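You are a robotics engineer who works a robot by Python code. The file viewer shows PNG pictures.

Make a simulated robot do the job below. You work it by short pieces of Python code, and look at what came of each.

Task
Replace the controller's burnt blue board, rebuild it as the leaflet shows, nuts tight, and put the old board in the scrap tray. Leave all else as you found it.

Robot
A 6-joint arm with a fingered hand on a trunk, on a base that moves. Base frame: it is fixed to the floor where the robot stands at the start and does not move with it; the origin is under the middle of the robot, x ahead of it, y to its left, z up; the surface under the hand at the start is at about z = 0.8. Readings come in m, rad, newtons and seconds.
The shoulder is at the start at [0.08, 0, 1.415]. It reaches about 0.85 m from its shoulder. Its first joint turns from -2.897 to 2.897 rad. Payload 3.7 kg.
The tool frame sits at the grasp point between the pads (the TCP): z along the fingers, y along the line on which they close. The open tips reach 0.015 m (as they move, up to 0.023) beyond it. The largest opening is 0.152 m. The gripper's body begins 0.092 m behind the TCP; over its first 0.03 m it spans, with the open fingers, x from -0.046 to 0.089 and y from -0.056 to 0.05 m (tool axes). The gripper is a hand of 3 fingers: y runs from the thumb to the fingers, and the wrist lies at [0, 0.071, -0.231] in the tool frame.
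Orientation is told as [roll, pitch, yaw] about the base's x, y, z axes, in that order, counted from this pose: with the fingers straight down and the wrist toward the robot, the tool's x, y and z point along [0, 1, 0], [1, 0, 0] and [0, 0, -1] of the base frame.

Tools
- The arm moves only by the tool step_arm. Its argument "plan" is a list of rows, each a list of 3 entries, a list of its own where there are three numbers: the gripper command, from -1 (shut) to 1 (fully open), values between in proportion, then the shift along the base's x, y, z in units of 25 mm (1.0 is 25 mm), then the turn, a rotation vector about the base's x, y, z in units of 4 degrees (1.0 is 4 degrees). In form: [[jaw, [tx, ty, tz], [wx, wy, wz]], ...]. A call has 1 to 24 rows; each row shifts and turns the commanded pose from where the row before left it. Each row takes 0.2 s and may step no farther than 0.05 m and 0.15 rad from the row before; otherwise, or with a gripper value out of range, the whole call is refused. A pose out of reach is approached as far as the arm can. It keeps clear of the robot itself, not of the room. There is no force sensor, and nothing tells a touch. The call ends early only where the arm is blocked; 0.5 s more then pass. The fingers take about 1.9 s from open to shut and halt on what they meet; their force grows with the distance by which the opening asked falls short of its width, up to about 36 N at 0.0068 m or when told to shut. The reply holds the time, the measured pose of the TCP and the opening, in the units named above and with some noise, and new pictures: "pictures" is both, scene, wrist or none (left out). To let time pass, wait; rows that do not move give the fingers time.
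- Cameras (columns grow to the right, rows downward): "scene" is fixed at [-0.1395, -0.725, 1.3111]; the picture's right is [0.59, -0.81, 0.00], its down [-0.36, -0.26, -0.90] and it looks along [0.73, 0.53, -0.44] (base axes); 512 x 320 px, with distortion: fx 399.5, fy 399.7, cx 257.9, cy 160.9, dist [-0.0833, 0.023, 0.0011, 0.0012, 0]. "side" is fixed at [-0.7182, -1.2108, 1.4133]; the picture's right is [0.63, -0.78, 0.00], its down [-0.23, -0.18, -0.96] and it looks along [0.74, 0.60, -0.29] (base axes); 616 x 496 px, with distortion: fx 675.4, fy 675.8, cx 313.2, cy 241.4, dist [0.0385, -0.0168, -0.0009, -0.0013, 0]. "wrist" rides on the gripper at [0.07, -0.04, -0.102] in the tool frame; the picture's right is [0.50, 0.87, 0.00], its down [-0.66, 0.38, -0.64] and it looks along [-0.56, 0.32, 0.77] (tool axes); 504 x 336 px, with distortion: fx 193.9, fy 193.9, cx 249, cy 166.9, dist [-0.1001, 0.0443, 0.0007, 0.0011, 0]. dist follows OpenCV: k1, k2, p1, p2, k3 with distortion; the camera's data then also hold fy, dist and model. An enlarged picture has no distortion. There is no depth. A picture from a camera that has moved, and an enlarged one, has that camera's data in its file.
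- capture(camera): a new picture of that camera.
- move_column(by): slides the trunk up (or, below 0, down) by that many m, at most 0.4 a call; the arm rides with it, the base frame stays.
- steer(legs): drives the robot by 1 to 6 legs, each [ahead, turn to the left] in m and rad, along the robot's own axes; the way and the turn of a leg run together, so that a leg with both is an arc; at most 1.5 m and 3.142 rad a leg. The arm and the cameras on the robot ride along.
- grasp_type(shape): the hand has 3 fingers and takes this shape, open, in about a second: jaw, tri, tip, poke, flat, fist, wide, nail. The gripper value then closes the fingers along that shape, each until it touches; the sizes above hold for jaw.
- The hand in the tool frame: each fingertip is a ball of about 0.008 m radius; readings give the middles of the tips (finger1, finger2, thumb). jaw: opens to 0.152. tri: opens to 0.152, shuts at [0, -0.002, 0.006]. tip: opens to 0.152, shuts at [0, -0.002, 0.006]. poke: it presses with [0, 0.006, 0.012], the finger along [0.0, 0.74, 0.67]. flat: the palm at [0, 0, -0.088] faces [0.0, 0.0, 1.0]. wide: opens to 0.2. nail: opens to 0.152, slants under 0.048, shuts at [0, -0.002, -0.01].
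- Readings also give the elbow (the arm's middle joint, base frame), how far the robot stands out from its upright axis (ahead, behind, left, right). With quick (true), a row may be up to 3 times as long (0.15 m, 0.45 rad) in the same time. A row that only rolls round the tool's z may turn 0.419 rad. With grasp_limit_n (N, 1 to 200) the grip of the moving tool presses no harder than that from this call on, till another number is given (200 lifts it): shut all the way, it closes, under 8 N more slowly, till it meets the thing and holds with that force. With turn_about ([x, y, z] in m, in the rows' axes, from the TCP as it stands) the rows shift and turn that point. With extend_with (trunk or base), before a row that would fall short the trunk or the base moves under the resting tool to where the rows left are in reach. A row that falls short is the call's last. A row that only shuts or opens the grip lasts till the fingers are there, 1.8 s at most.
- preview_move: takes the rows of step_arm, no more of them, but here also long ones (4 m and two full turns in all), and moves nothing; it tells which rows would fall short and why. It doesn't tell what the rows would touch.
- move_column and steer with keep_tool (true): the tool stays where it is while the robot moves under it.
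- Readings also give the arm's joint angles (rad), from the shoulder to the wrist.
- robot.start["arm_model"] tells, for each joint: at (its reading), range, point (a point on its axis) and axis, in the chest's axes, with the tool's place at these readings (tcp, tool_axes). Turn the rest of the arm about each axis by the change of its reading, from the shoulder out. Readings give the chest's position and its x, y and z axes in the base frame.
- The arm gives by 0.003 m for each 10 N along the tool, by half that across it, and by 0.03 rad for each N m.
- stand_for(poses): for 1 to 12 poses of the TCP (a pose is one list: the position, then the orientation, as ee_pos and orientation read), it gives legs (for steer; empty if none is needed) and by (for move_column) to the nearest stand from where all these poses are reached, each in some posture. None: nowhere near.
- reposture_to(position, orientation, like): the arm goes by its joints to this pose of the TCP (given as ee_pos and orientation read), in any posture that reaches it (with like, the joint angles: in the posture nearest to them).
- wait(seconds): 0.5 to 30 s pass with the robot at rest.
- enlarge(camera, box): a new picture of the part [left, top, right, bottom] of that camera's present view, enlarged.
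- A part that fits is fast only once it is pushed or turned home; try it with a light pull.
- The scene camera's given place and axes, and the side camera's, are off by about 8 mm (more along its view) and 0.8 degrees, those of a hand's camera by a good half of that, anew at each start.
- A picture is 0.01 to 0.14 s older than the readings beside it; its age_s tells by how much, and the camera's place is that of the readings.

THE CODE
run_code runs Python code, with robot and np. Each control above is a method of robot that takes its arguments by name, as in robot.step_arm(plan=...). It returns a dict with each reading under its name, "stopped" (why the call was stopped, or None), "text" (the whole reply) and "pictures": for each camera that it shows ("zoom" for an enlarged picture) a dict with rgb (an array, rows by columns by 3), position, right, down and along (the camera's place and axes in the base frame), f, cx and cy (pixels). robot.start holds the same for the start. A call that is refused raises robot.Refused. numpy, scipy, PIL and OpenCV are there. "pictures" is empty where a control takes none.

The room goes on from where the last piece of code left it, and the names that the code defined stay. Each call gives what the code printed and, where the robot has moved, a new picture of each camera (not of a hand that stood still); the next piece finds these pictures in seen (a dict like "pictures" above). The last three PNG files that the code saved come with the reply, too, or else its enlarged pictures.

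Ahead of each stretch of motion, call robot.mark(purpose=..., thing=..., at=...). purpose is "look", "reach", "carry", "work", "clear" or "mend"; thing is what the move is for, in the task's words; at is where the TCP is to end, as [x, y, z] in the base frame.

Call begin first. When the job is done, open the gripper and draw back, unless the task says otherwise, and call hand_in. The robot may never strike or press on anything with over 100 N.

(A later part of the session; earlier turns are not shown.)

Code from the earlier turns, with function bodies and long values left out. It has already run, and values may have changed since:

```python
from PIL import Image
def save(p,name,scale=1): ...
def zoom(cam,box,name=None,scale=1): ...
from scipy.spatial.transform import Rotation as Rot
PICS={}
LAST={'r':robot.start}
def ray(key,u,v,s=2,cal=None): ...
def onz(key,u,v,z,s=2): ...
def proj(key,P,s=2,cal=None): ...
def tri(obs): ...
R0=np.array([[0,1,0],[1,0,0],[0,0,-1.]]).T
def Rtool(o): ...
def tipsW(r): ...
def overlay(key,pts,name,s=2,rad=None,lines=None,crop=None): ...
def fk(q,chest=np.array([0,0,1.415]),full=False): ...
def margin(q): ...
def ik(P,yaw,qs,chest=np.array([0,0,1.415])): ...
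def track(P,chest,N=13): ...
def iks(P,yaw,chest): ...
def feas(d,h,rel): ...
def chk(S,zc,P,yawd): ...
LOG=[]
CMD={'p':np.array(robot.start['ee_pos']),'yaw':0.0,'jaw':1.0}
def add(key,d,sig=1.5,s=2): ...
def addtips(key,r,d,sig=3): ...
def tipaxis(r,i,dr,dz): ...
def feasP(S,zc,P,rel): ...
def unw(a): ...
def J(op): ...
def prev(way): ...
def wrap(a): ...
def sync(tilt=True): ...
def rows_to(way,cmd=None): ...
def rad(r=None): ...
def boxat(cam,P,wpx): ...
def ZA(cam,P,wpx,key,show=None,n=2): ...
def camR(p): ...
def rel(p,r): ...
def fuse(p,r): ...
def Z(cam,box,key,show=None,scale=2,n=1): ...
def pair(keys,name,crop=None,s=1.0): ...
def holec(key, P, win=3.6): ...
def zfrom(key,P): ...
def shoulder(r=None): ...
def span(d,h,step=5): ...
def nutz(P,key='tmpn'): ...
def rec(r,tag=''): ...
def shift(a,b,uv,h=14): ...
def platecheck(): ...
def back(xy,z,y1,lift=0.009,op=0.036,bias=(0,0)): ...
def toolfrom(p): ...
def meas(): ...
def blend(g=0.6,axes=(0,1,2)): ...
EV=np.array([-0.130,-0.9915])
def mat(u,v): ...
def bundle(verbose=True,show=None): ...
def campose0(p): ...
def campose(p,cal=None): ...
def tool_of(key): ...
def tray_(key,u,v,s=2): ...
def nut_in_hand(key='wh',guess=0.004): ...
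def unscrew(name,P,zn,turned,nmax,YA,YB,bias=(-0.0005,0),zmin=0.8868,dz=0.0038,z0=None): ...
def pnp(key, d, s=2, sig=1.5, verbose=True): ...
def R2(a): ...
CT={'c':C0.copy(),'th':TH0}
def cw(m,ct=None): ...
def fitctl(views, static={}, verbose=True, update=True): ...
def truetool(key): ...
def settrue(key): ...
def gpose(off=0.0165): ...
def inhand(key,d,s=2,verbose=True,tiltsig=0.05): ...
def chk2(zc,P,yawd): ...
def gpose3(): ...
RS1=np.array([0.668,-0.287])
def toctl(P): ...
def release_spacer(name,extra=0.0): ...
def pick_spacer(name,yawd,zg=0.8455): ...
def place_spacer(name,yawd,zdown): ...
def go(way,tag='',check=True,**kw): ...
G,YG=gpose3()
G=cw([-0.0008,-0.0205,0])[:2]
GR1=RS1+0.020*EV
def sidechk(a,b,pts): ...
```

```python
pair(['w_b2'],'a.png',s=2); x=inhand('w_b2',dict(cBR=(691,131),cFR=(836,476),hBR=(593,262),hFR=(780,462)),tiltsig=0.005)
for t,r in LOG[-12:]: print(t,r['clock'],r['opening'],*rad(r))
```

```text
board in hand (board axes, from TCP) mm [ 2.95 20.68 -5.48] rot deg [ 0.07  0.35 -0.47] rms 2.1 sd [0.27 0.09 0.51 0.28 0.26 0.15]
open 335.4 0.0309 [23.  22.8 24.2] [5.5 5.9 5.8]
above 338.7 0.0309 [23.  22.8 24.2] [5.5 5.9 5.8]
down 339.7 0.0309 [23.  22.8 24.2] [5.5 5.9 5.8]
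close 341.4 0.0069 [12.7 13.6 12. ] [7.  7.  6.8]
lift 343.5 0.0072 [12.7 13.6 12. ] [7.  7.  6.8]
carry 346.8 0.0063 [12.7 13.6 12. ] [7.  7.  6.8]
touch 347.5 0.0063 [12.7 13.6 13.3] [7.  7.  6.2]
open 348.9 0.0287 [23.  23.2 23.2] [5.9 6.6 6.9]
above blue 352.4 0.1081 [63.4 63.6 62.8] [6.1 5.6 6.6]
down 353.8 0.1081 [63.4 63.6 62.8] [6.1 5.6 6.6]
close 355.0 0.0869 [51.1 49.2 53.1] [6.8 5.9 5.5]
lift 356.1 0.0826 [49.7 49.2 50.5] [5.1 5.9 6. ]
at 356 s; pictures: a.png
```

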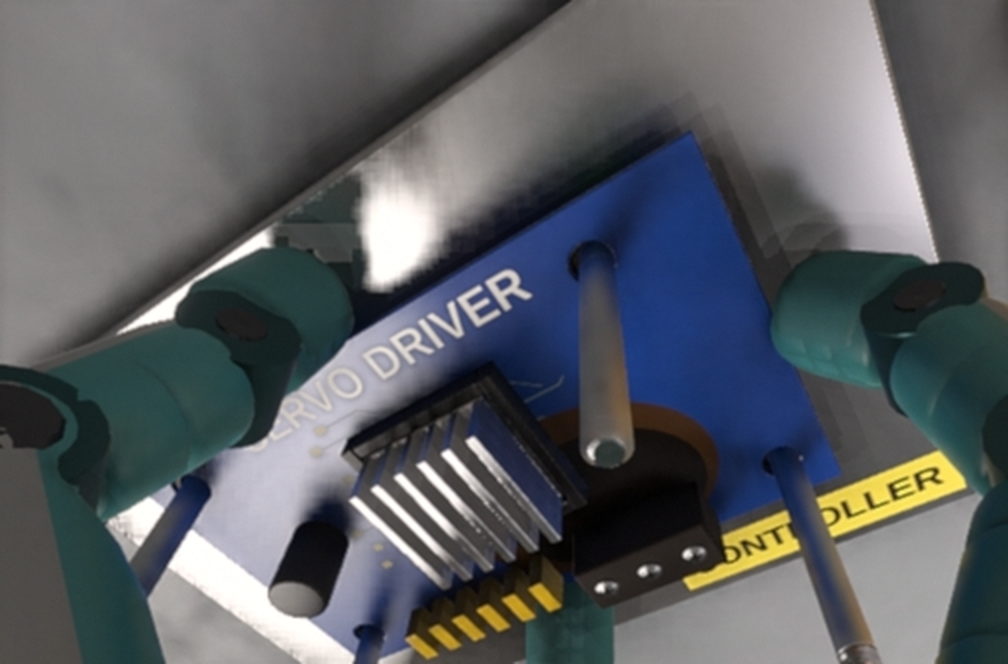

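```python
fitctl({'w_b3':dict(pBR=(609,377),pFR=(848,618),lab2=(688,548))},update=False) if False else None
x=inhand('w_b3',dict(cBR=(685,109),cFR=(826,427),hBR=(597,228),hFR=(772,416)),tiltsig=0.003)
P0=meas(); print(P0)
blend(0.8)
d=R2(CT['th'])@(x[:2]-[0.0005,0.020]); print('shift',d)
robot.mark(purpose='mend',thing='grip the burnt board again',at=[CMD['p'][0]+d[0],CMD['p'][1]+d[1],0.8257])
go([dict(jaw=J(0.106),n=1),dict(p=[CMD['p'][0]+d[0]*0.6,CMD['p'][1]+d[1]*0.6,0.834],n=1),dict(z=0.8262,n=2),dict(n=1)],'down'); print(meas())
Z('wrist',[100,40,360,213],'w_b4',n=1)
go([dict(jaw=J(0.070),n=1),dict(n=2)],'close',grasp_limit_n=6); print(meas())
Z('wrist',[100,40,360,213],'w_b5','a.png',n=1)
```

```text
board in hand (board axes, from TCP) mm [  1.17  19.34 -22.1 ] rot deg [-0.01  0.09  0.54] rms 1.3 sd [0.27 0.1  0.49 0.17 0.17 0.16]
[ 0.56   -0.0963  0.8419]
shift [ 0.0006 -0.0007]
down t=358.2 [0.5611, -0.0961, 0.8238] [0.0, 0.0, -2.682] open 0.1035    vs internal mm [ 0.8  0.8 -2.4] yaw -0.001 rad [61.2 60.9 61.1] [6.5 5.8 6.4]
[ 0.5599 -0.0965  0.8244]
close t=359.5 [0.5607, -0.0968, 0.824] [0.001, -0.002, -2.68] open 0.0866    vs internal mm [ 0.4  0.1 -2.2] yaw 0.001 rad [50.8 50.4 53.8] [5.6 6.3 5.8]
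[ 0.5598 -0.0969  0.8244]
at 360 s; pictures: scene, wrist, side, a.png
```

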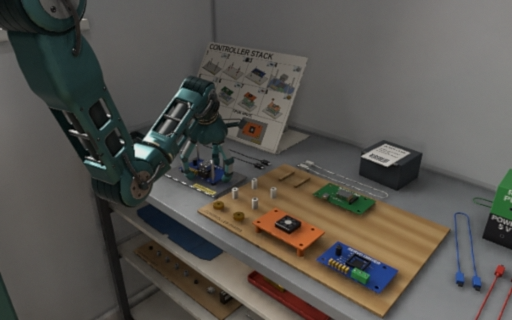

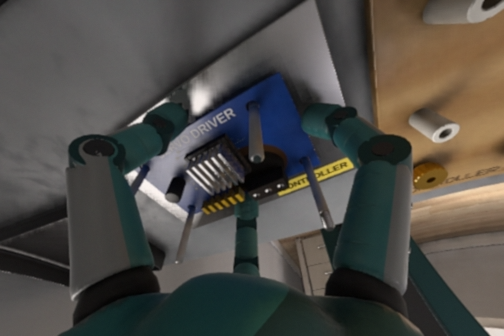

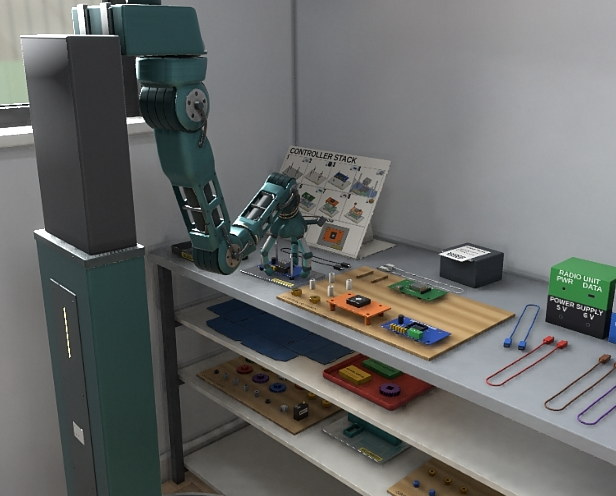

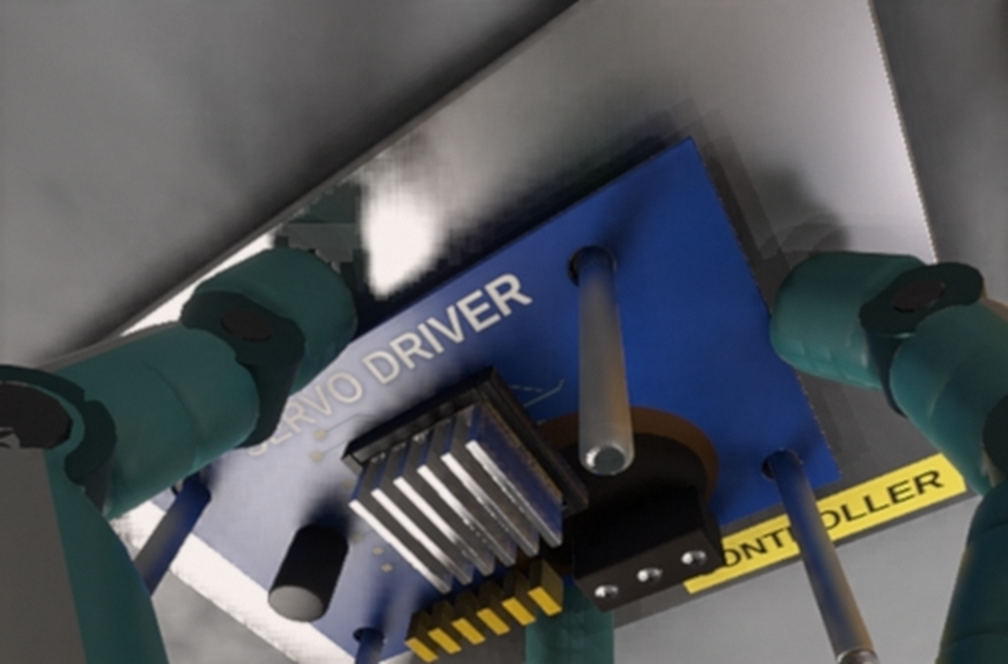

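```python
Z('side',[245,238,325,302],'si_b5',n=2)
go([dict(dp=[0,0,0.0025],n=2),dict(n=2)],'lift'); print(meas())
Z('side',[245,238,325,302],'si_b6','a.png',n=2); Z('wrist',[100,40,360,213],'w_b6',n=1)
sidechk('si_b5','si_b6',dict(FL=(190,440),FR=(716,606),BR=(1015,497),hs=(600,360),pin=(330,440),pl=(716,770)))
sidechk('w_b5','w_b6',dict(cBR=(688,142),txt=(480,320),pins=(500,610)))
```

```text
lift t=360.4 [0.5606, -0.0991, 0.8256] [0.001, -0.002, -2.68] open 0.0866    vs internal mm [ 0.3 -2.2 -3.1] yaw 0.001 rad [50.8 50.4 53.8] [5.6 6.3 5.8]
[ 0.5597 -0.0985  0.8264]
{'FL': [0.87, -0.03, 0.98], 'FR': [1.09, -2.24, 0.94], 'BR': [-0.18, -2.29, 0.99], 'hs': [-0.83, -1.0, 0.96], 'pin': [0.86, -3.14, 0.88], 'pl': [0.01, -0.02, 1.0]}
{'cBR': [-1.43, -0.05, 0.99], 'txt': [-0.86, -0.59, 0.97], 'pins': [-0.7, -1.32, 0.99]}
at 360 s; pictures: scene, wrist, side, a.png
```

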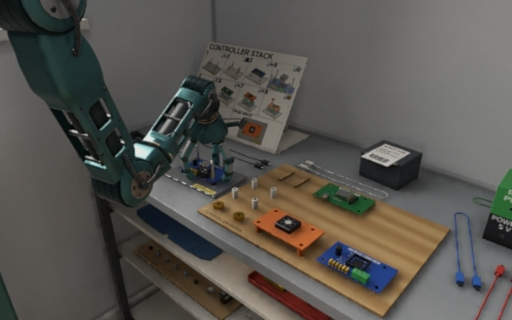

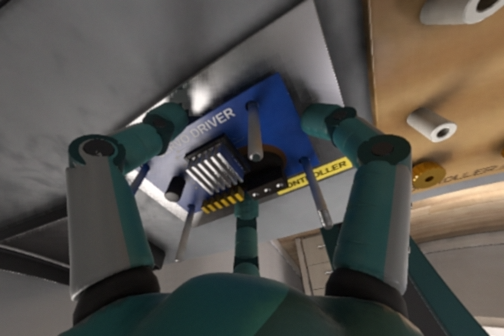

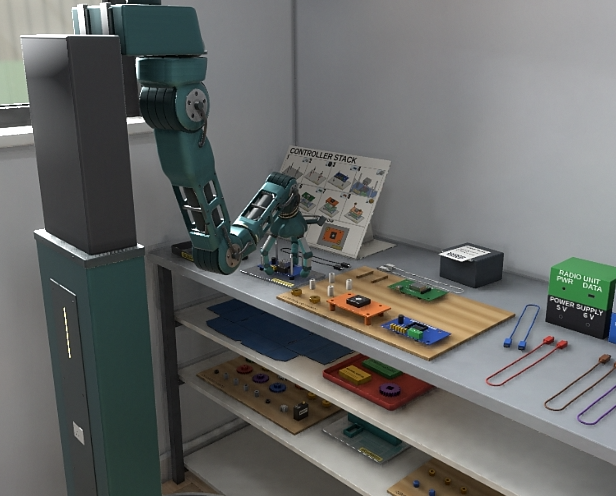

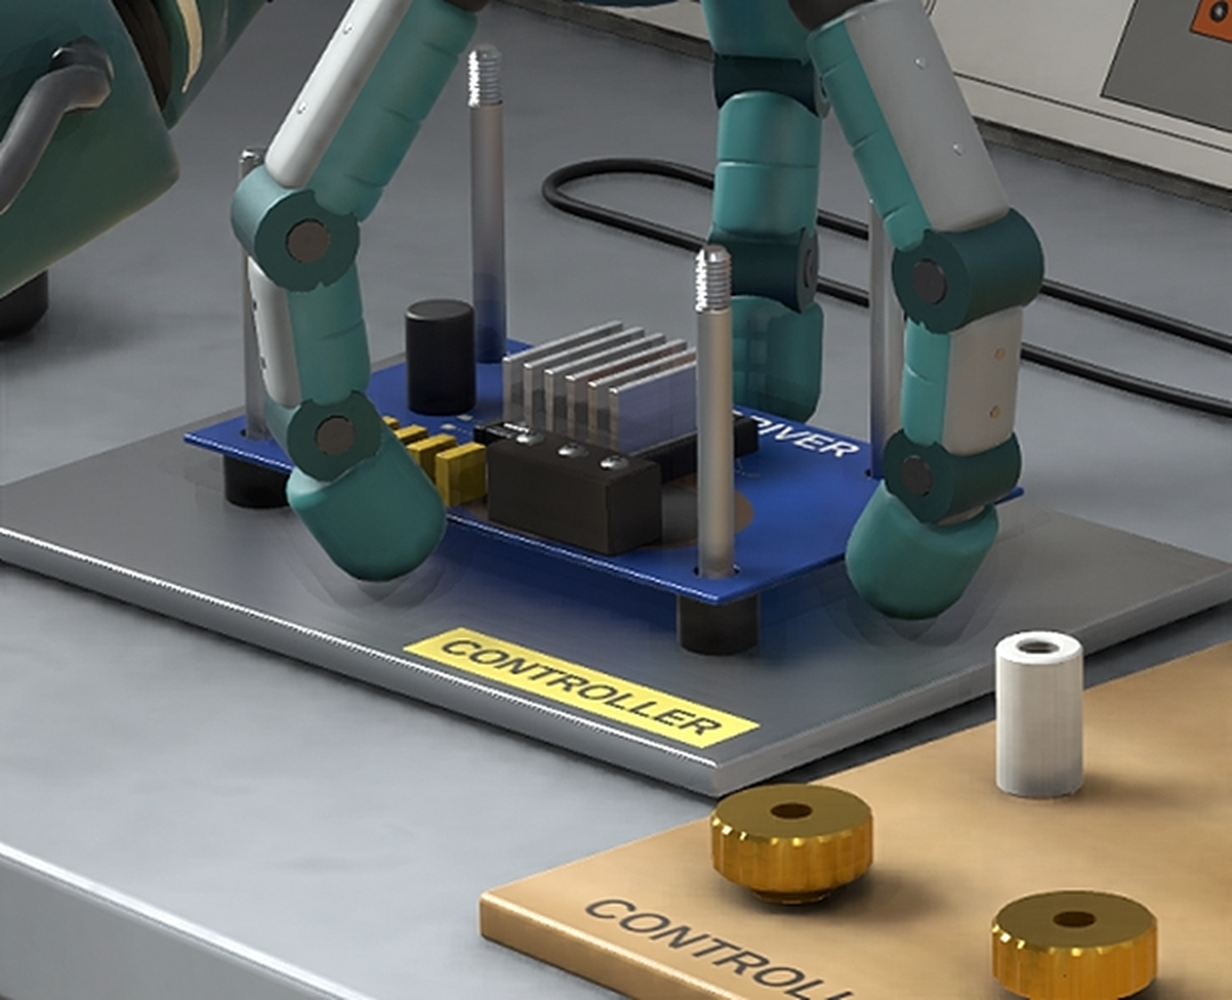

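```python
go([dict(jaw=J(0.064),n=1),dict(n=2)],'squeeze',grasp_limit_n=10); print(meas())
Z('side',[245,238,325,302],'si_b7',n=2); Z('wrist',[100,40,360,213],'w_b7','a.png',n=1)
sidechk('si_b5','si_b7',dict(FL=(190,440),FR=(716,606),BR=(1015,497),hs=(600,360),pin=(330,440),pl=(716,770)))
sidechk('w_b6','w_b7',dict(cBR=(688,142),txt=(480,320),pins=(500,610),thumb=(240,322),f1=(918,295)))
```

```text
squeeze t=361.2 [0.5599, -0.0994, 0.8267] [0.001, -0.003, -2.68] open 0.0845    vs internal mm [-0.4 -2.5 -2. ] yaw 0.001 rad [49.6 49.7 52.2] [5.6 6.4 5.8]
[ 0.5595 -0.0988  0.827 ]
{'FL': [0.73, -0.0, 0.97], 'FR': [-0.71, -3.02, 0.96], 'BR': [-0.02, -2.51, 0.98], 'hs': [9.83, 1.92, 0.95], 'pin': [2.91, -2.13, 0.81], 'pl': [0.01, -0.02, 1.0]}
{'cBR': [-1.8, 1.04, 0.99], 'txt': [-1.77, 1.13, 0.99], 'pins': [-1.09, 0.85, 0.99], 'thumb': [0.87, 1.16, 0.98], 'f1': [-2.59, 1.33, 0.96]}
at 361 s; pictures: scene, wrist, side, a.png
```

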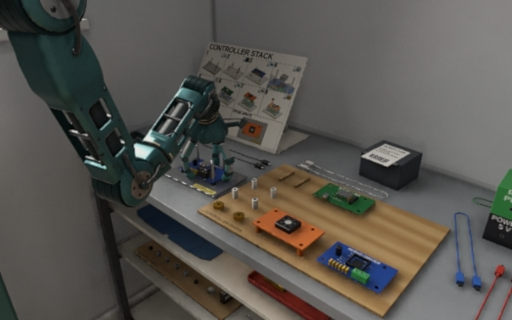

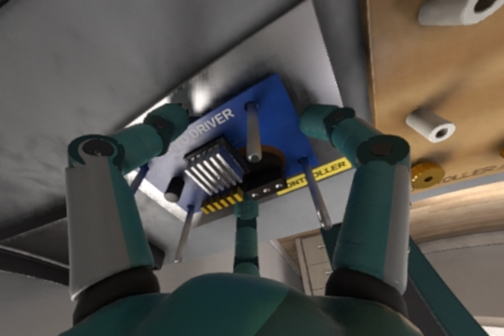

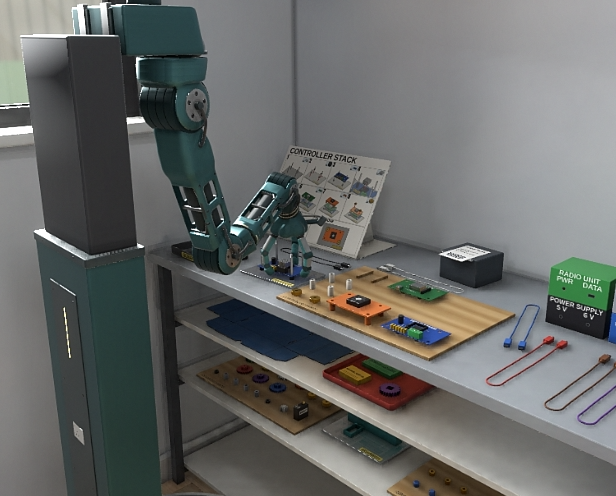

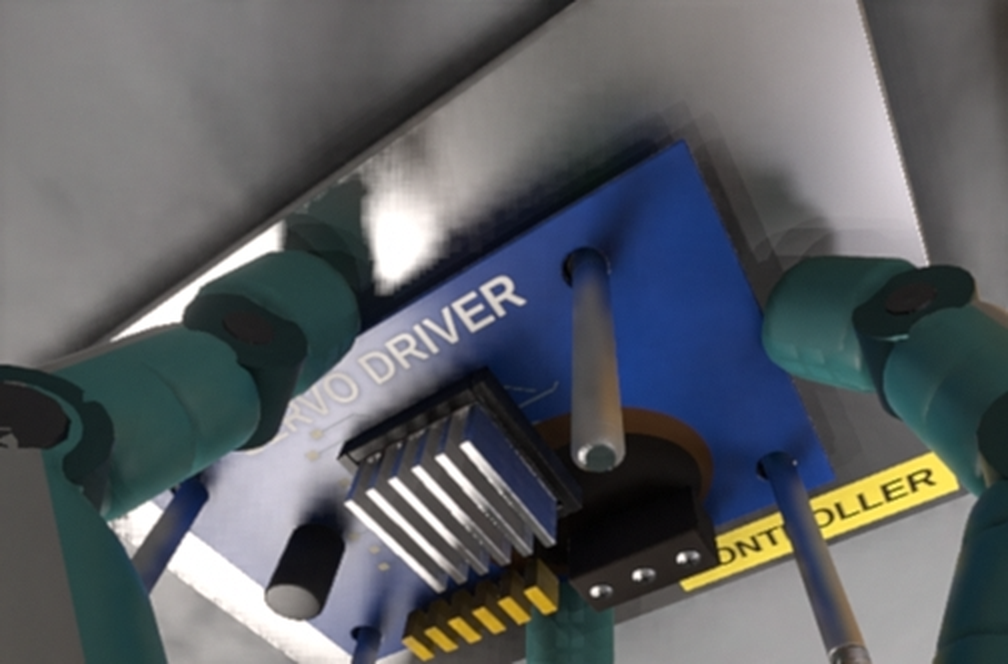

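```python
import inspect
print(CMD)
print({k:v for k,v in LAST['r'].items() if k not in('text','pictures')})
Z('side',[245,238,325,302],'si_c0')
Z('wrist',[100,40,360,213],'w_c0')
```

```text
{'p': array([ 0.5603, -0.0969,  0.8287]), 'yaw': np.float64(-2.681471142837621), 'jaw': -0.1578947368421052, 'tilt': array([0., 0.])}
{'stopped': None, 'clock': 361.2, 'ee_pos': [0.5599, -0.0994, 0.8267], 'orientation': [0.001, -0.003, -2.68], 'opening': 0.0845, 'shape': 'jaw', 'fingertips': [[0.0427, 0.0253, 0.0056], [-0.0427, 0.0254, 0.0064], [0.0003, -0.0522, 0.0058]], 'joint angles': [-0.283, 0.202, 0.0, 1.888, 0.22, -1.429, 2.838], 'elbow': [0.2565, -0.1546, 0.9566], "joints allow a turn about the tool's z of": [0.175, -1.222], 'trunk travel left (down, up)': [-0.645, 0.195], 'robot x, y, heading': [0.0743, -0.1545, -0.172], 'stands out': [0.573, 0.268, 0.304, 0.304], 'chest position': [0.0721, -0.1546, 1.2841], 'chest axes': [[0.9857, -0.1684, 0.0], [0.1684, 0.9857, 0.0005], [-0.0001, -0.0004, 1.0]]}
at 361 s; pictures: 789_zoom.png, 790_zoom.png
```

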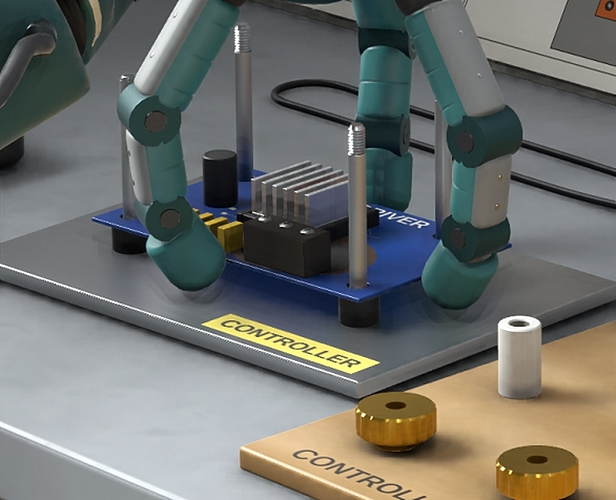

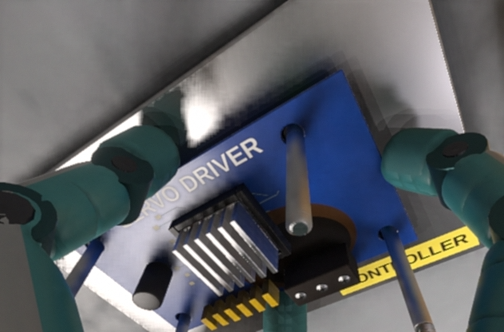

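```python
robot.mark(purpose='carry',thing='burnt blue board',at=[0.5600,-0.0985,0.905])
print(truetool('w_c0'))
Z('side',[235,222,338,305],'pl_c0',show=False)
r=go([dict(p=[0.5600,-0.0980,0.8325],n=3)],'lift',grasp_limit_n=10)
print(rad(),LAST['r']['ee_pos'])
Z('side',[245,238,325,302],'si_c1')
Z('wrist',[100,40,360,213],'w_c1')
sidechk('si_b5','si_c0',dict(FL=(190,440),FR=(716,606),BR=(1015,497)))
sidechk('si_b5','si_c1',dict(FL=(190,440),FR=(716,606),BR=(1015,497)))
Z('side',[235,222,338,305],'tmp',show=False); sidechk('si_s0','tmp',dict(plFL=(72,596),plFR=(675,793),plBR=(1078,641)))
print(truetool('w_c1'))
```

```text
(array([ 0.5595, -0.0988,  0.827 ]), array([-0.0002, -0.0044, -2.6811]))
lift t=362.3 [0.5586, -0.0986, 0.8329] [0.003, 0.001, -2.677] open 0.0736    vs internal mm [-1.4 -0.6  0.4] yaw 0.004 rad [42.7 44.8 44.6] [5.3 5.5 5.5]
(array([42.7, 44.8, 44.6]), array([5.3, 5.5, 5.5])) [0.5586, -0.0986, 0.8329]
{'FL': [0.73, 0.0, 0.97], 'FR': [-0.71, -3.02, 0.96], 'BR': [-0.02, -2.51, 0.98]}
{'FL': [0.4, -0.12, 0.97], 'FR': [0.04, -0.0, 1.0], 'BR': [-12.0, 5.0, 0.52]}
{'plFL': [-0.01, -0.01, 0.86], 'plFR': [-0.01, -0.02, 0.98], 'plBR': [0.01, 0.03, 1.0]}
(array([ 0.5586, -0.0985,  0.8328]), array([ 0.0027, -0.0003, -2.6774]))
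at 362 s; pictures: scene, wrist, side, 794_zoom.png, 795_zoom.png, 796_zoom.png
```

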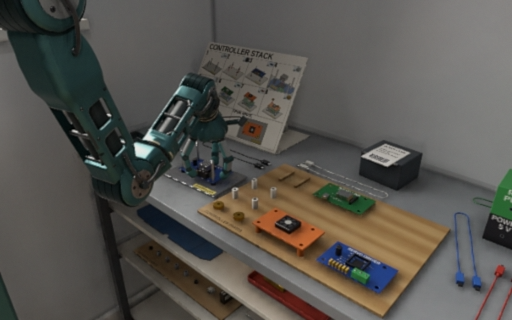

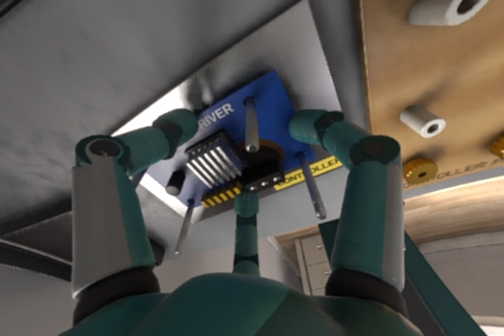

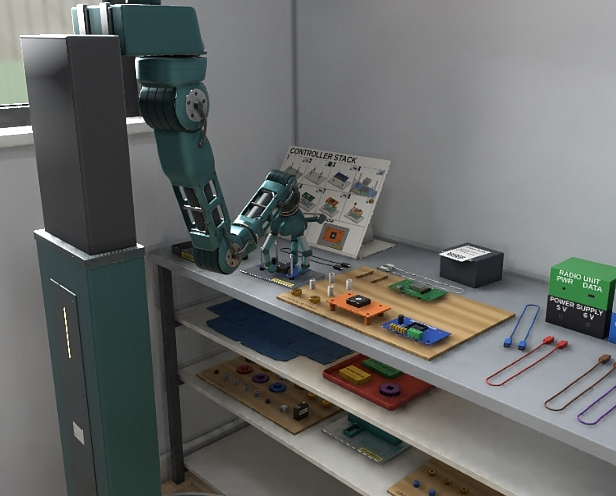

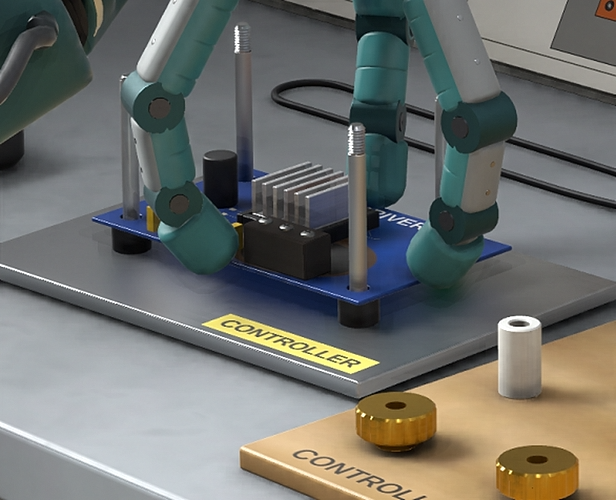

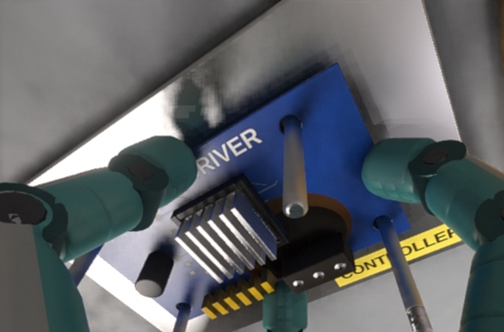

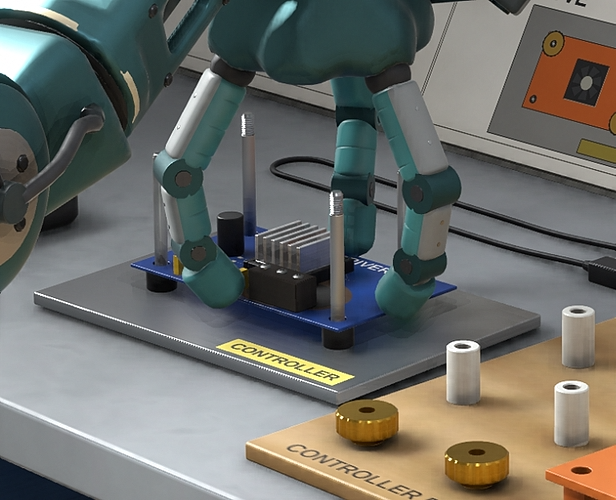

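```python
ks=[k for k in PICS if k.startswith('si_b') or k.startswith('w_b') or k.startswith('si_c') or k.startswith('w_c')]
for k in ks:
    r=PICS[k].get('r')
    if r: print(k,r['clock'],r['ee_pos'],r['opening'],rad(r), np.round(truetool(k)[0],4) if k.startswith('w_') else '')
def tipsw(r,P=None):
    R=Rot.from_euler('xyz',r['orientation']).as_matrix()@R0
    return (np.array(r['ee_pos']) if P is None else P)+np.array(r['fingertips'])@R.T
T=tipsw(PICS['si_c0']['r'],truetool('w_c0')[0]); print(T)
Tp=T.copy(); Tp[:,2]=0.8075
overlay('si_c0',list(T),'a.png',s=2,rad=0.008,lines=[[a,b] for a,b in zip(T,Tp)])
T=tipsw(PICS['si_c1']['r'],truetool('w_c1')[0]); print(T)
Tp=T.copy(); Tp[:,2]=0.8075
overlay('si_c1',list(T),'b.png',s=2,rad=0.008,lines=[[a,b] for a,b in zip(T,Tp)])
```

```text
w_bl0 147.0 [0.5991, -0.022, 0.9798] 0.036 (array([26.7, 26.5, 25.3]), array([6.2, 6.4, 6.6])) [ 0.5996 -0.0211  0.9803]
w_bl1 148.4 [0.5995, -0.0208, 0.9106] 0.036 (array([26.7, 26.5, 25.3]), array([6.2, 6.4, 6.6])) [ 0.5992 -0.0204  0.9102]
w_b0 352.4 [0.5617, -0.0987, 0.87] 0.1081 (array([63.4, 63.6, 62.8]), array([6.1, 5.6, 6.6])) [ 0.5611 -0.0975  0.8705]
si_b0 352.4 [0.5617, -0.0987, 0.87] 0.1081 (array([63.4, 63.6, 62.8]), array([6.1, 5.6, 6.6])) 
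w_b1 353.8 [0.5597, -0.0964, 0.8252] 0.1081 (array([63.4, 63.6, 62.8]), array([6.1, 5.6, 6.6])) [ 0.5593 -0.0965  0.8252]
w_b2 355.0 [0.5589, -0.0974, 0.8253] 0.0869 (array([51.1, 49.2, 53.1]), array([6.8, 5.9, 5.5])) [ 0.559  -0.0973  0.8257]
w_b3 356.1 [0.5601, -0.0969, 0.8416] 0.0826 (array([49.7, 49.2, 50.5]), array([5.1, 5.9, 6. ])) [ 0.56   -0.0963  0.8419]
si_b3 356.1 [0.5601, -0.0969, 0.8416] 0.0826 (array([49.7, 49.2, 50.5]), array([5.1, 5.9, 6. ])) 
w_b4 358.2 [0.5611, -0.0961, 0.8238] 0.1035 (array([61.2, 60.9, 61.1]), array([6.5, 5.8, 6.4])) [ 0.5599 -0.0965  0.8244]
w_b5 359.5 [0.5607, -0.0968, 0.824] 0.0866 (array([50.8, 50.4, 53.8]), array([5.6, 6.3, 5.8])) [ 0.5598 -0.0969  0.8244]
si_b5 359.5 [0.5607, -0.0968, 0.824] 0.0866 (array([50.8, 50.4, 53.8]), array([5.6, 6.3, 5.8])) 
si_b6 360.4 [0.5606, -0.0991, 0.8256] 0.0866 (array([50.8, 50.4, 53.8]), array([5.6, 6.3, 5.8])) 
w_b6 360.4 [0.5606, -0.0991, 0.8256] 0.0866 (array([50.8, 50.4, 53.8]), array([5.6, 6.3, 5.8])) [ 0.5597 -0.0985  0.8264]
si_b7 361.2 [0.5599, -0.0994, 0.8267] 0.0845 (array([49.6, 49.7, 52.2]), array([5.6, 6.4, 5.8])) 
w_b7 361.2 [0.5599, -0.0994, 0.8267] 0.0845 (array([49.6, 49.7, 52.2]), array([5.6, 6.4, 5.8])) [ 0.5595 -0.0988  0.827 ]
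si_c0 361.2 [0.5599, -0.0994, 0.8267] 0.0845 (array([49.6, 49.7, 52.2]), array([5.6, 6.4, 5.8])) 
w_c0 361.2 [0.5599, -0.0994, 0.8267] 0.0845 (array([49.6, 49.7, 52.2]), array([5.6, 6.4, 5.8])) [ 0.5595 -0.0988  0.827 ]
si_c1 362.3 [0.5586, -0.0986, 0.8329] 0.0736 (array([42.7, 44.8, 44.6]), array([5.3, 5.5, 5.5])) 
w_c1 362.3 [0.5586, -0.0986, 0.8329] 0.0736 (array([42.7, 44.8, 44.6]), array([5.3, 5.5, 5.5])) [ 0.5586 -0.0985  0.8328]
[[ 0.5559 -0.1483  0.8215]
 [ 0.5177 -0.0719  0.8206]
 [ 0.6064 -0.0759  0.8211]]
[[ 0.5562 -0.1411  0.8276]
 [ 0.5211 -0.074   0.8272]
 [ 0.5985 -0.0784  0.8274]]
at 362 s; pictures: a.png, b.png
```

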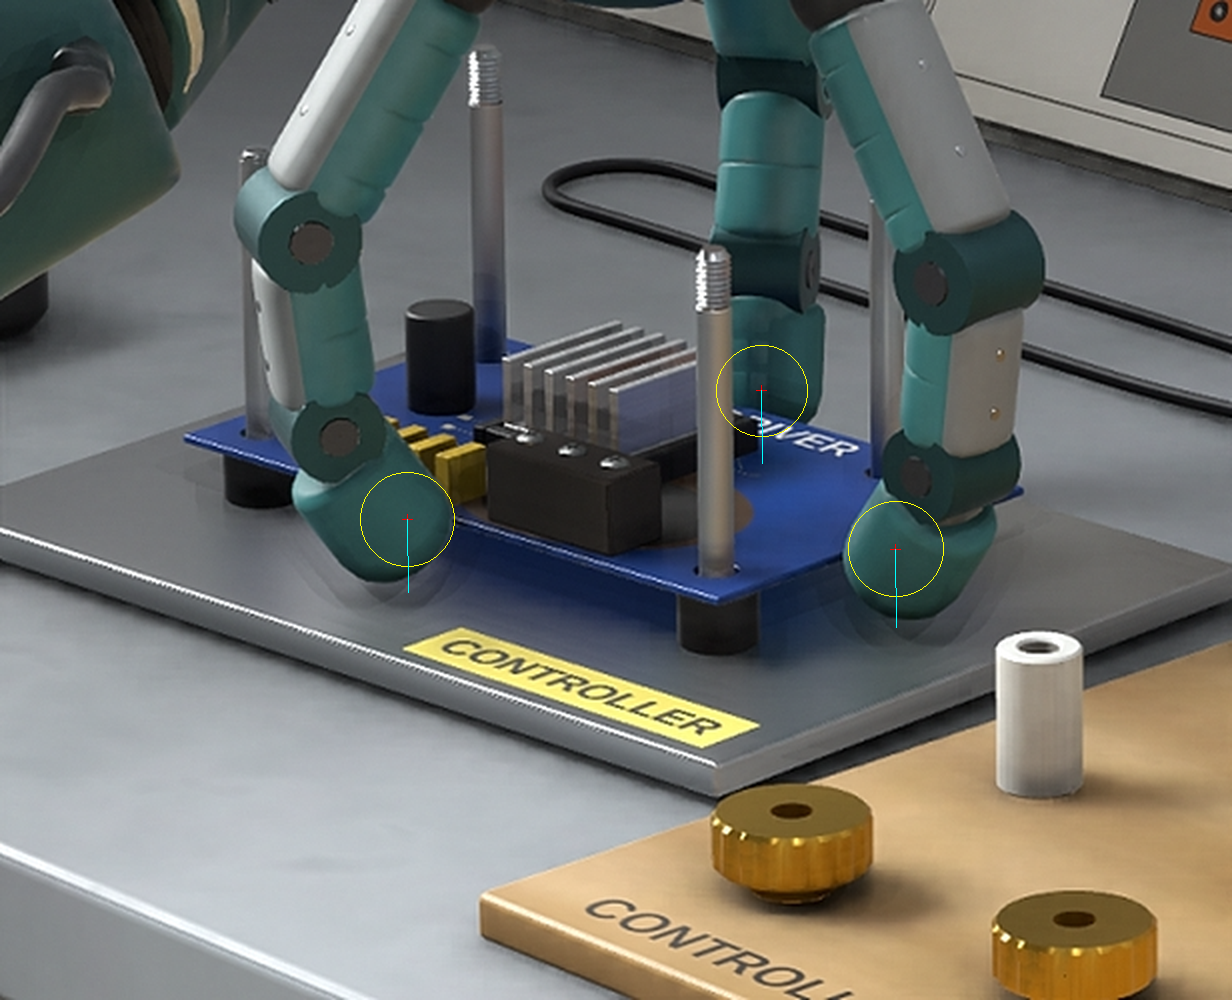

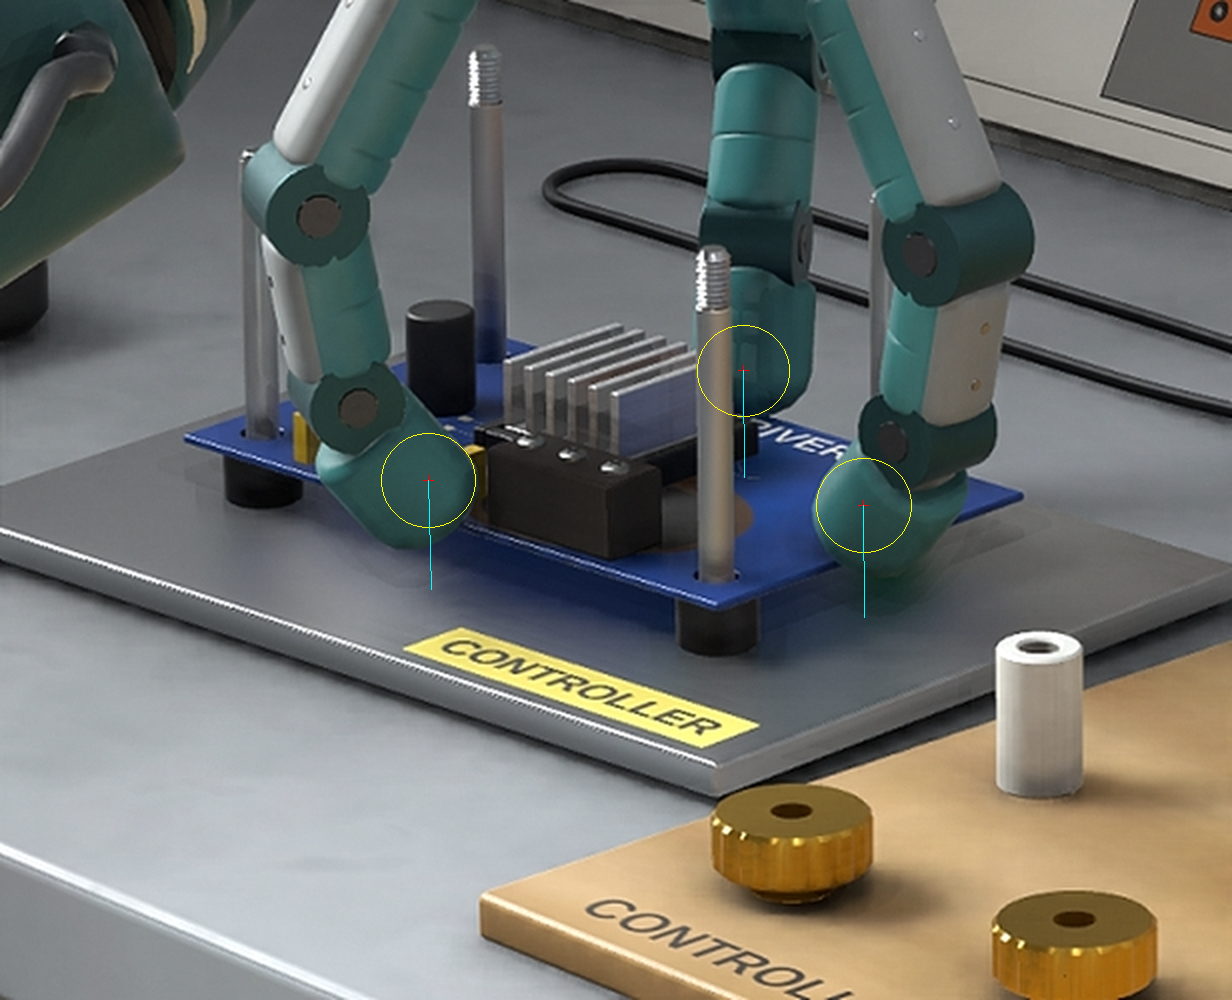

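```python
for k,p in PICS.items():
    r=p.get('r')
    if r and 255<r['clock']<352 and r['opening']>0.06 and k.startswith('w'): print(k,r['clock'],np.round(truetool(k)[0],4),np.round(r['orientation'],3),r['opening'],*rad(r))
ZA('scene',np.array([0.646,-0.4365,0.82]),90,'tmpg')
ZA('scene',np.array([0.44,-0.551,0.82]),110,'tmpn')
```

```text
w_o0 255.9 [ 0.5863 -0.0761  0.9025] [ 0.004  0.002 -2.141] 0.1208 [70.9 69.5 70.3] [5.9 6.9 6.2]
w_o1 259.2 [ 0.5876 -0.0746  0.8666] [ 0.006  0.004 -2.131] 0.088 [44.4 63.1 52.6] [5.4 5.9 6.1]
w_o2 259.2 [ 0.5873 -0.0744  0.8663] [ 0.006  0.004 -2.131] 0.088 [44.4 63.1 52.6] [5.4 5.9 6.1]
w_o3 262.4 [ 0.5858 -0.0746  0.8667] [ 0.004  0.001 -2.132] 0.1405 [78.2 78.3 78.5] [6.1 5.5 6.1]
w_o4 264.7 [ 0.5789 -0.0772  0.8723] [ 0.003  0.001 -2.146] 0.1035 [59.3 62.7 60.2] [6.6 6.5 5.7]
w_o5 266.2 [ 0.5784 -0.0771  0.8711] [ 0.002  0.001 -2.146] 0.0842 [46.9 60.  47.4] [5.6 5.7 5.7]
w_o5b 266.2 [ 0.5784 -0.0771  0.8711] [ 0.002  0.001 -2.146] 0.0842 [46.9 60.  47.4] [5.6 5.7 5.7]
w_o6 267.5 [ 0.5795 -0.0765  0.8843] [ 0.005  0.001 -2.146] 0.0858 [48.2 58.4 49.1] [5.9 6.8 5.5]
w_o7 269.0 [ 0.5785 -0.0776  0.9186] [ 0.005  0.001 -2.146] 0.0858 [48.2 58.4 49.1] [5.9 6.8 5.5]
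w_o8 273.5 [ 0.4698 -0.396   0.8346] [-0.002  0.    -2.226] 0.0862 [48.2 58.4 49.1] [5.9 6.8 5.5]
w_o9 275.0 [ 0.4696 -0.3963  0.8344] [-0.001  0.    -2.229] 0.1245 [70.2 71.1 70.2] [6.5 5.8 6.3]
w_g0 280.0 [ 0.5774 -0.0773  0.9057] [ 0.     0.005 -2.156] 0.1247 [70.2 70.3 70.8] [6.5 7.4 5.8]
w_g1 281.7 [ 0.5779 -0.0787  0.849 ] [-0.001  0.003 -2.149] 0.1247 [70.2 70.3 70.8] [6.5 7.4 5.8]
w_g2 283.3 [ 0.5774 -0.0789  0.8484] [-0.001  0.005 -2.148] 0.0981 [51.4 58.5 59. ] [5.9 6.7 6.4]
w_g3 287.2 [ 0.5596 -0.0964  0.8507] [ 0.001  0.    -2.673] 0.1073 [61.6 61.5 63.2] [6.  7.  5.8]
w_g4 288.4 [ 0.5599 -0.0967  0.8503] [ 0.001  0.    -2.673] 0.0848 [49.8 49.4 51. ] [6.7 5.4 5.8]
w_g5 289.4 [ 0.5604 -0.0976  0.8631] [ 0.001  0.002 -2.673] 0.0847 [49.8 49.4 52.1] [6.7 5.4 6.2]
w_g6 291.0 [ 0.5597 -0.0976  0.8869] [ 0.001  0.    -2.673] 0.0842 [48.9 49.4 52.1] [5.9 5.4 6.2]
w_g7 295.0 [ 0.6436 -0.4567  0.8315] [-0.001 -0.004 -2.746] 0.084 [48.9 49.4 51.1] [5.9 5.4 5.5]
w_g8 296.3 [ 0.6433 -0.4563  0.8234] [-0.003 -0.006 -2.746] 0.084 [48.9 49.4 51.1] [5.9 5.4 5.5]
w_g9 298.0 [ 0.6432 -0.4568  0.8227] [ 0.    -0.002 -2.748] 0.1172 [67.1 68.3 64.2] [5.5 5.8 5.9]
at 362 s; pictures: 800_zoom.png, 802_zoom.png, 803_zoom.png
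```

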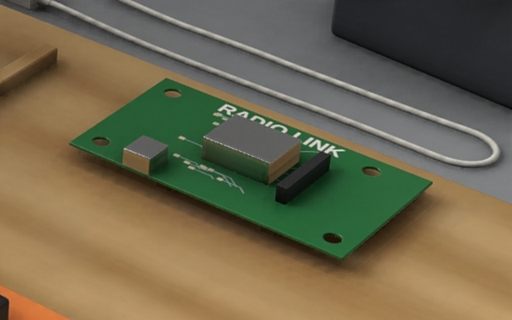

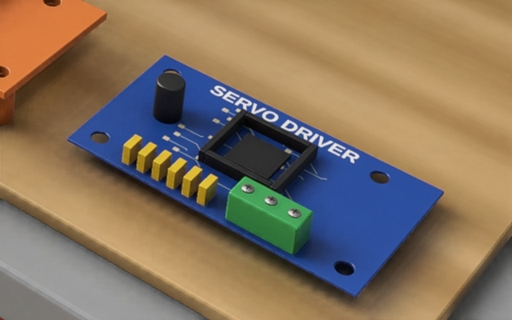

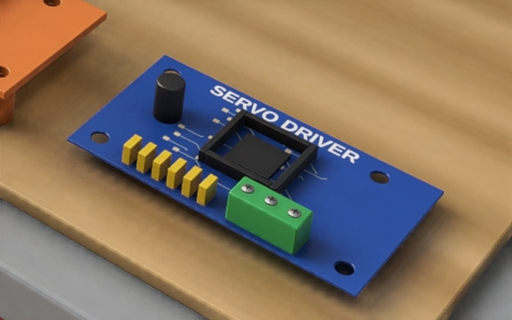

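```python
for k in ['si_b0','si_b3','si_b5','si_b6','si_b7','si_c1']:
    print(k,PICS[k]['rgb'].shape,round(PICS[k]['f'],1),round(PICS[k]['cx'],1),round(PICS[k]['cy'],1))
for k in ['si_b0','si_b3','si_b6','si_b7','si_c1']:
    if PICS[k]['rgb'].shape==PICS['si_b5']['rgb'].shape and abs(PICS[k]['cx']-PICS['si_b5']['cx'])<1:
        print(k,end=' '); sidechk('si_b5',k,dict(FL=(190,440),FR=(716,606),cap=(440,315),term=(610,540),hs=(620,330)))
def strip(keys,uv,name,w=60,s=6):
    ims=[Image.fromarray(PICS[k]['rgb'].astype(np.uint8)).crop([int(uv[0]/2-w/2),int(uv[1]/2-w/2),int(uv[0]/2+w/2),int(uv[1]/2+w/2)]).resize((w*s,w*s),Image.LANCZOS) for k in keys]
    o=Image.new('RGB',(w*s*len(ims),w*s))
    for i,im in enumerate(ims): o.paste(im,(i*w*s,0))
    o.save(name)
strip(['si_b0','si_b3','si_b5','si_c0','si_c1'],(716,590),'a.png',s=5)
strip(['si_b0','si_b3','si_b5','si_c0','si_c1'],(240,450),'b.png',s=5)
```

```text
si_b0 (500, 616, 3) 6117.2 572.1 -31.5
si_b3 (500, 616, 3) 5202.2 525.0 29.9
si_b5 (500, 616, 3) 5202.2 525.0 29.9
si_b6 (500, 616, 3) 5202.2 525.0 29.9
si_b7 (500, 616, 3) 5202.2 525.0 29.9
si_c1 (500, 616, 3) 5202.2 525.0 29.9
si_b3 {'FL': [-0.23, 0.93, 0.95], 'FR': [0.21, 0.88, 0.98], 'cap': [-0.0, 0.82, 0.99], 'term': [0.08, 0.89, 0.97], 'hs': [-0.94, 1.0, 0.98]}
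si_b6 {'FL': [0.87, -0.03, 0.98], 'FR': [1.09, -2.24, 0.94], 'cap': [-0.62, -0.67, 0.98], 'term': [-0.0, -2.02, 0.93], 'hs': [-0.54, -0.88, 0.96]}
si_b7 {'FL': [0.73, -0.0, 0.97], 'FR': [-0.71, -3.02, 0.96], 'cap': [-0.64, -0.68, 0.99], 'term': [0.3, -2.16, 0.93], 'hs': [-1.03, -1.03, 0.97]}
si_c1 {'FL': [0.4, -0.12, 0.97], 'FR': [0.04, -0.0, 1.0], 'cap': [0.25, -0.06, 1.0], 'term': [0.05, -0.03, 0.99], 'hs': [0.38, 0.11, 0.98]}
at 362 s; pictures: a.png, b.png
```

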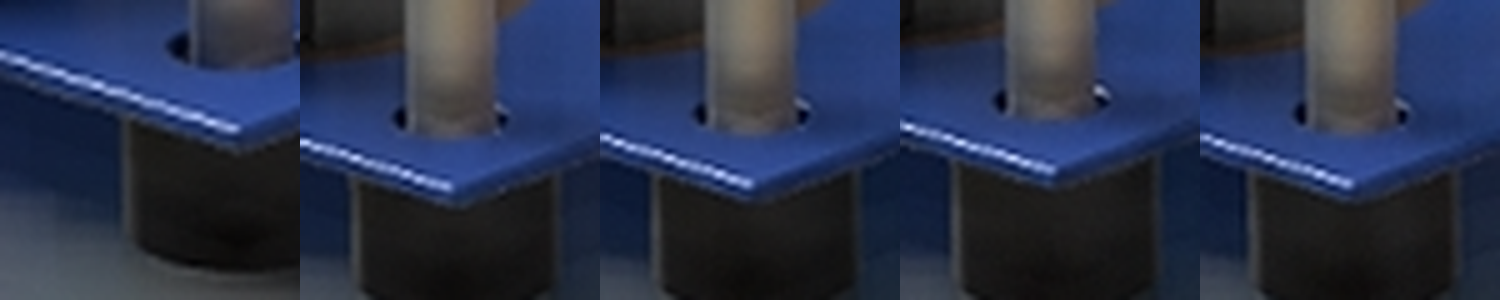

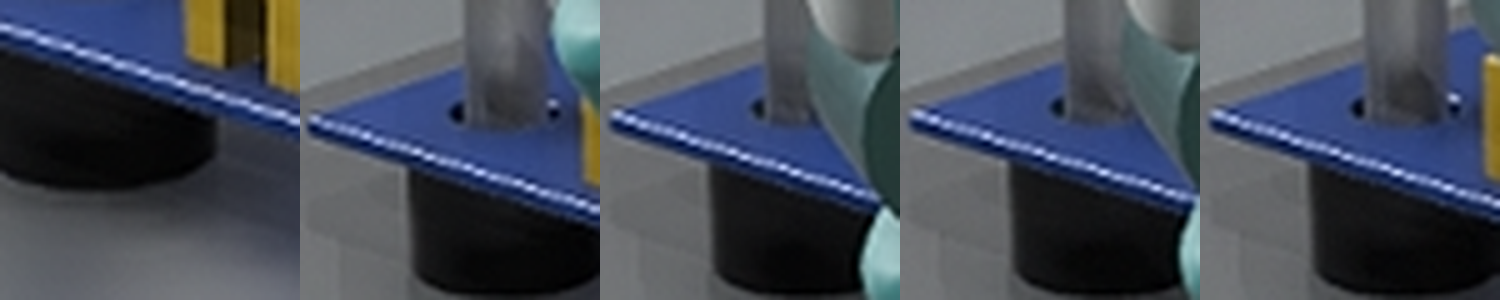

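```python
robot.mark(purpose='mend',thing='burnt blue board',at=[0.5608,-0.0976,0.823])
r=go([dict(jaw=J(0.104),n=1)],'open')
Z('wrist',[100,40,360,213],'w_c2',show=False); P,E=truetool('w_c2'); print(P,E,CMD)
```

```text
open t=363.4 [0.5602, -0.0976, 0.8309] [0.003, -0.001, -2.682] open 0.1056    vs internal mm [ 0.2  0.4 -1.6] yaw -0.001 rad [61.  61.6 59.9] [5.4 5.8 5.6]
[ 0.5602 -0.0973  0.8309] [ 0.0017 -0.0008 -2.6816] {'p': array([ 0.56  , -0.098 ,  0.8325]), 'yaw': np.float64(-2.681471142837621), 'jaw': 0.368421052631579, 'tilt': array([0., 0.])}
at 363 s; pictures: scene, wrist, side, 805_zoom.png
```

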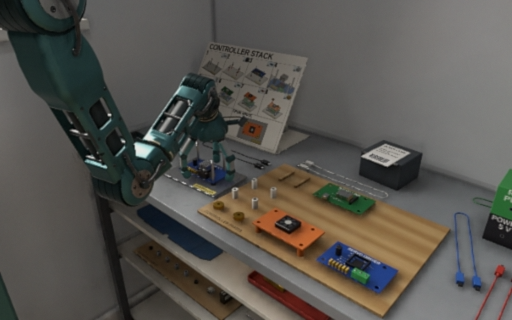

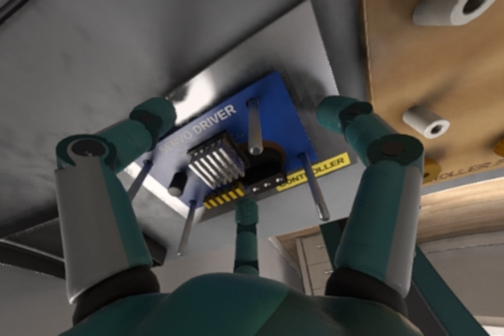

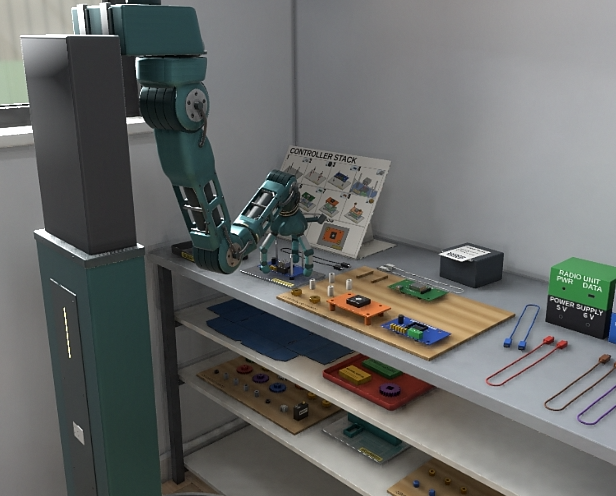

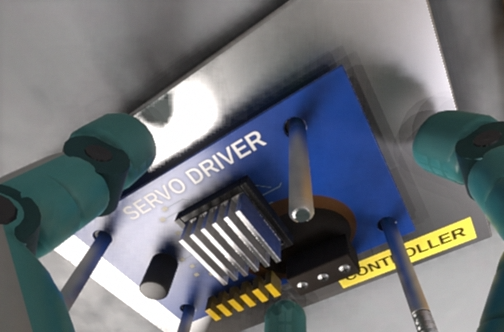

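```python
r=go([dict(p=[0.5605,-0.0983,0.8238],n=3)],'down')
Z('wrist',[100,40,360,213],'w_c3'); P,E=truetool('w_c3'); print(P,E,P-CMD['p'])
Z('side',[245,238,325,302],'si_c3')
```

```text
down t=364.2 [0.5605, -0.0981, 0.8238] [0.001, -0.003, -2.682] open 0.1059    vs internal mm [0.  0.2 0. ] yaw -0.001 rad [61.  61.6 59.9] [5.4 5.8 5.6]
[ 0.5594 -0.0981  0.8237] [-0.0007 -0.002  -2.6817] [-0.0011  0.0002 -0.0001]
at 364 s; pictures: scene, wrist, side, 809_zoom.png, 810_zoom.png
```

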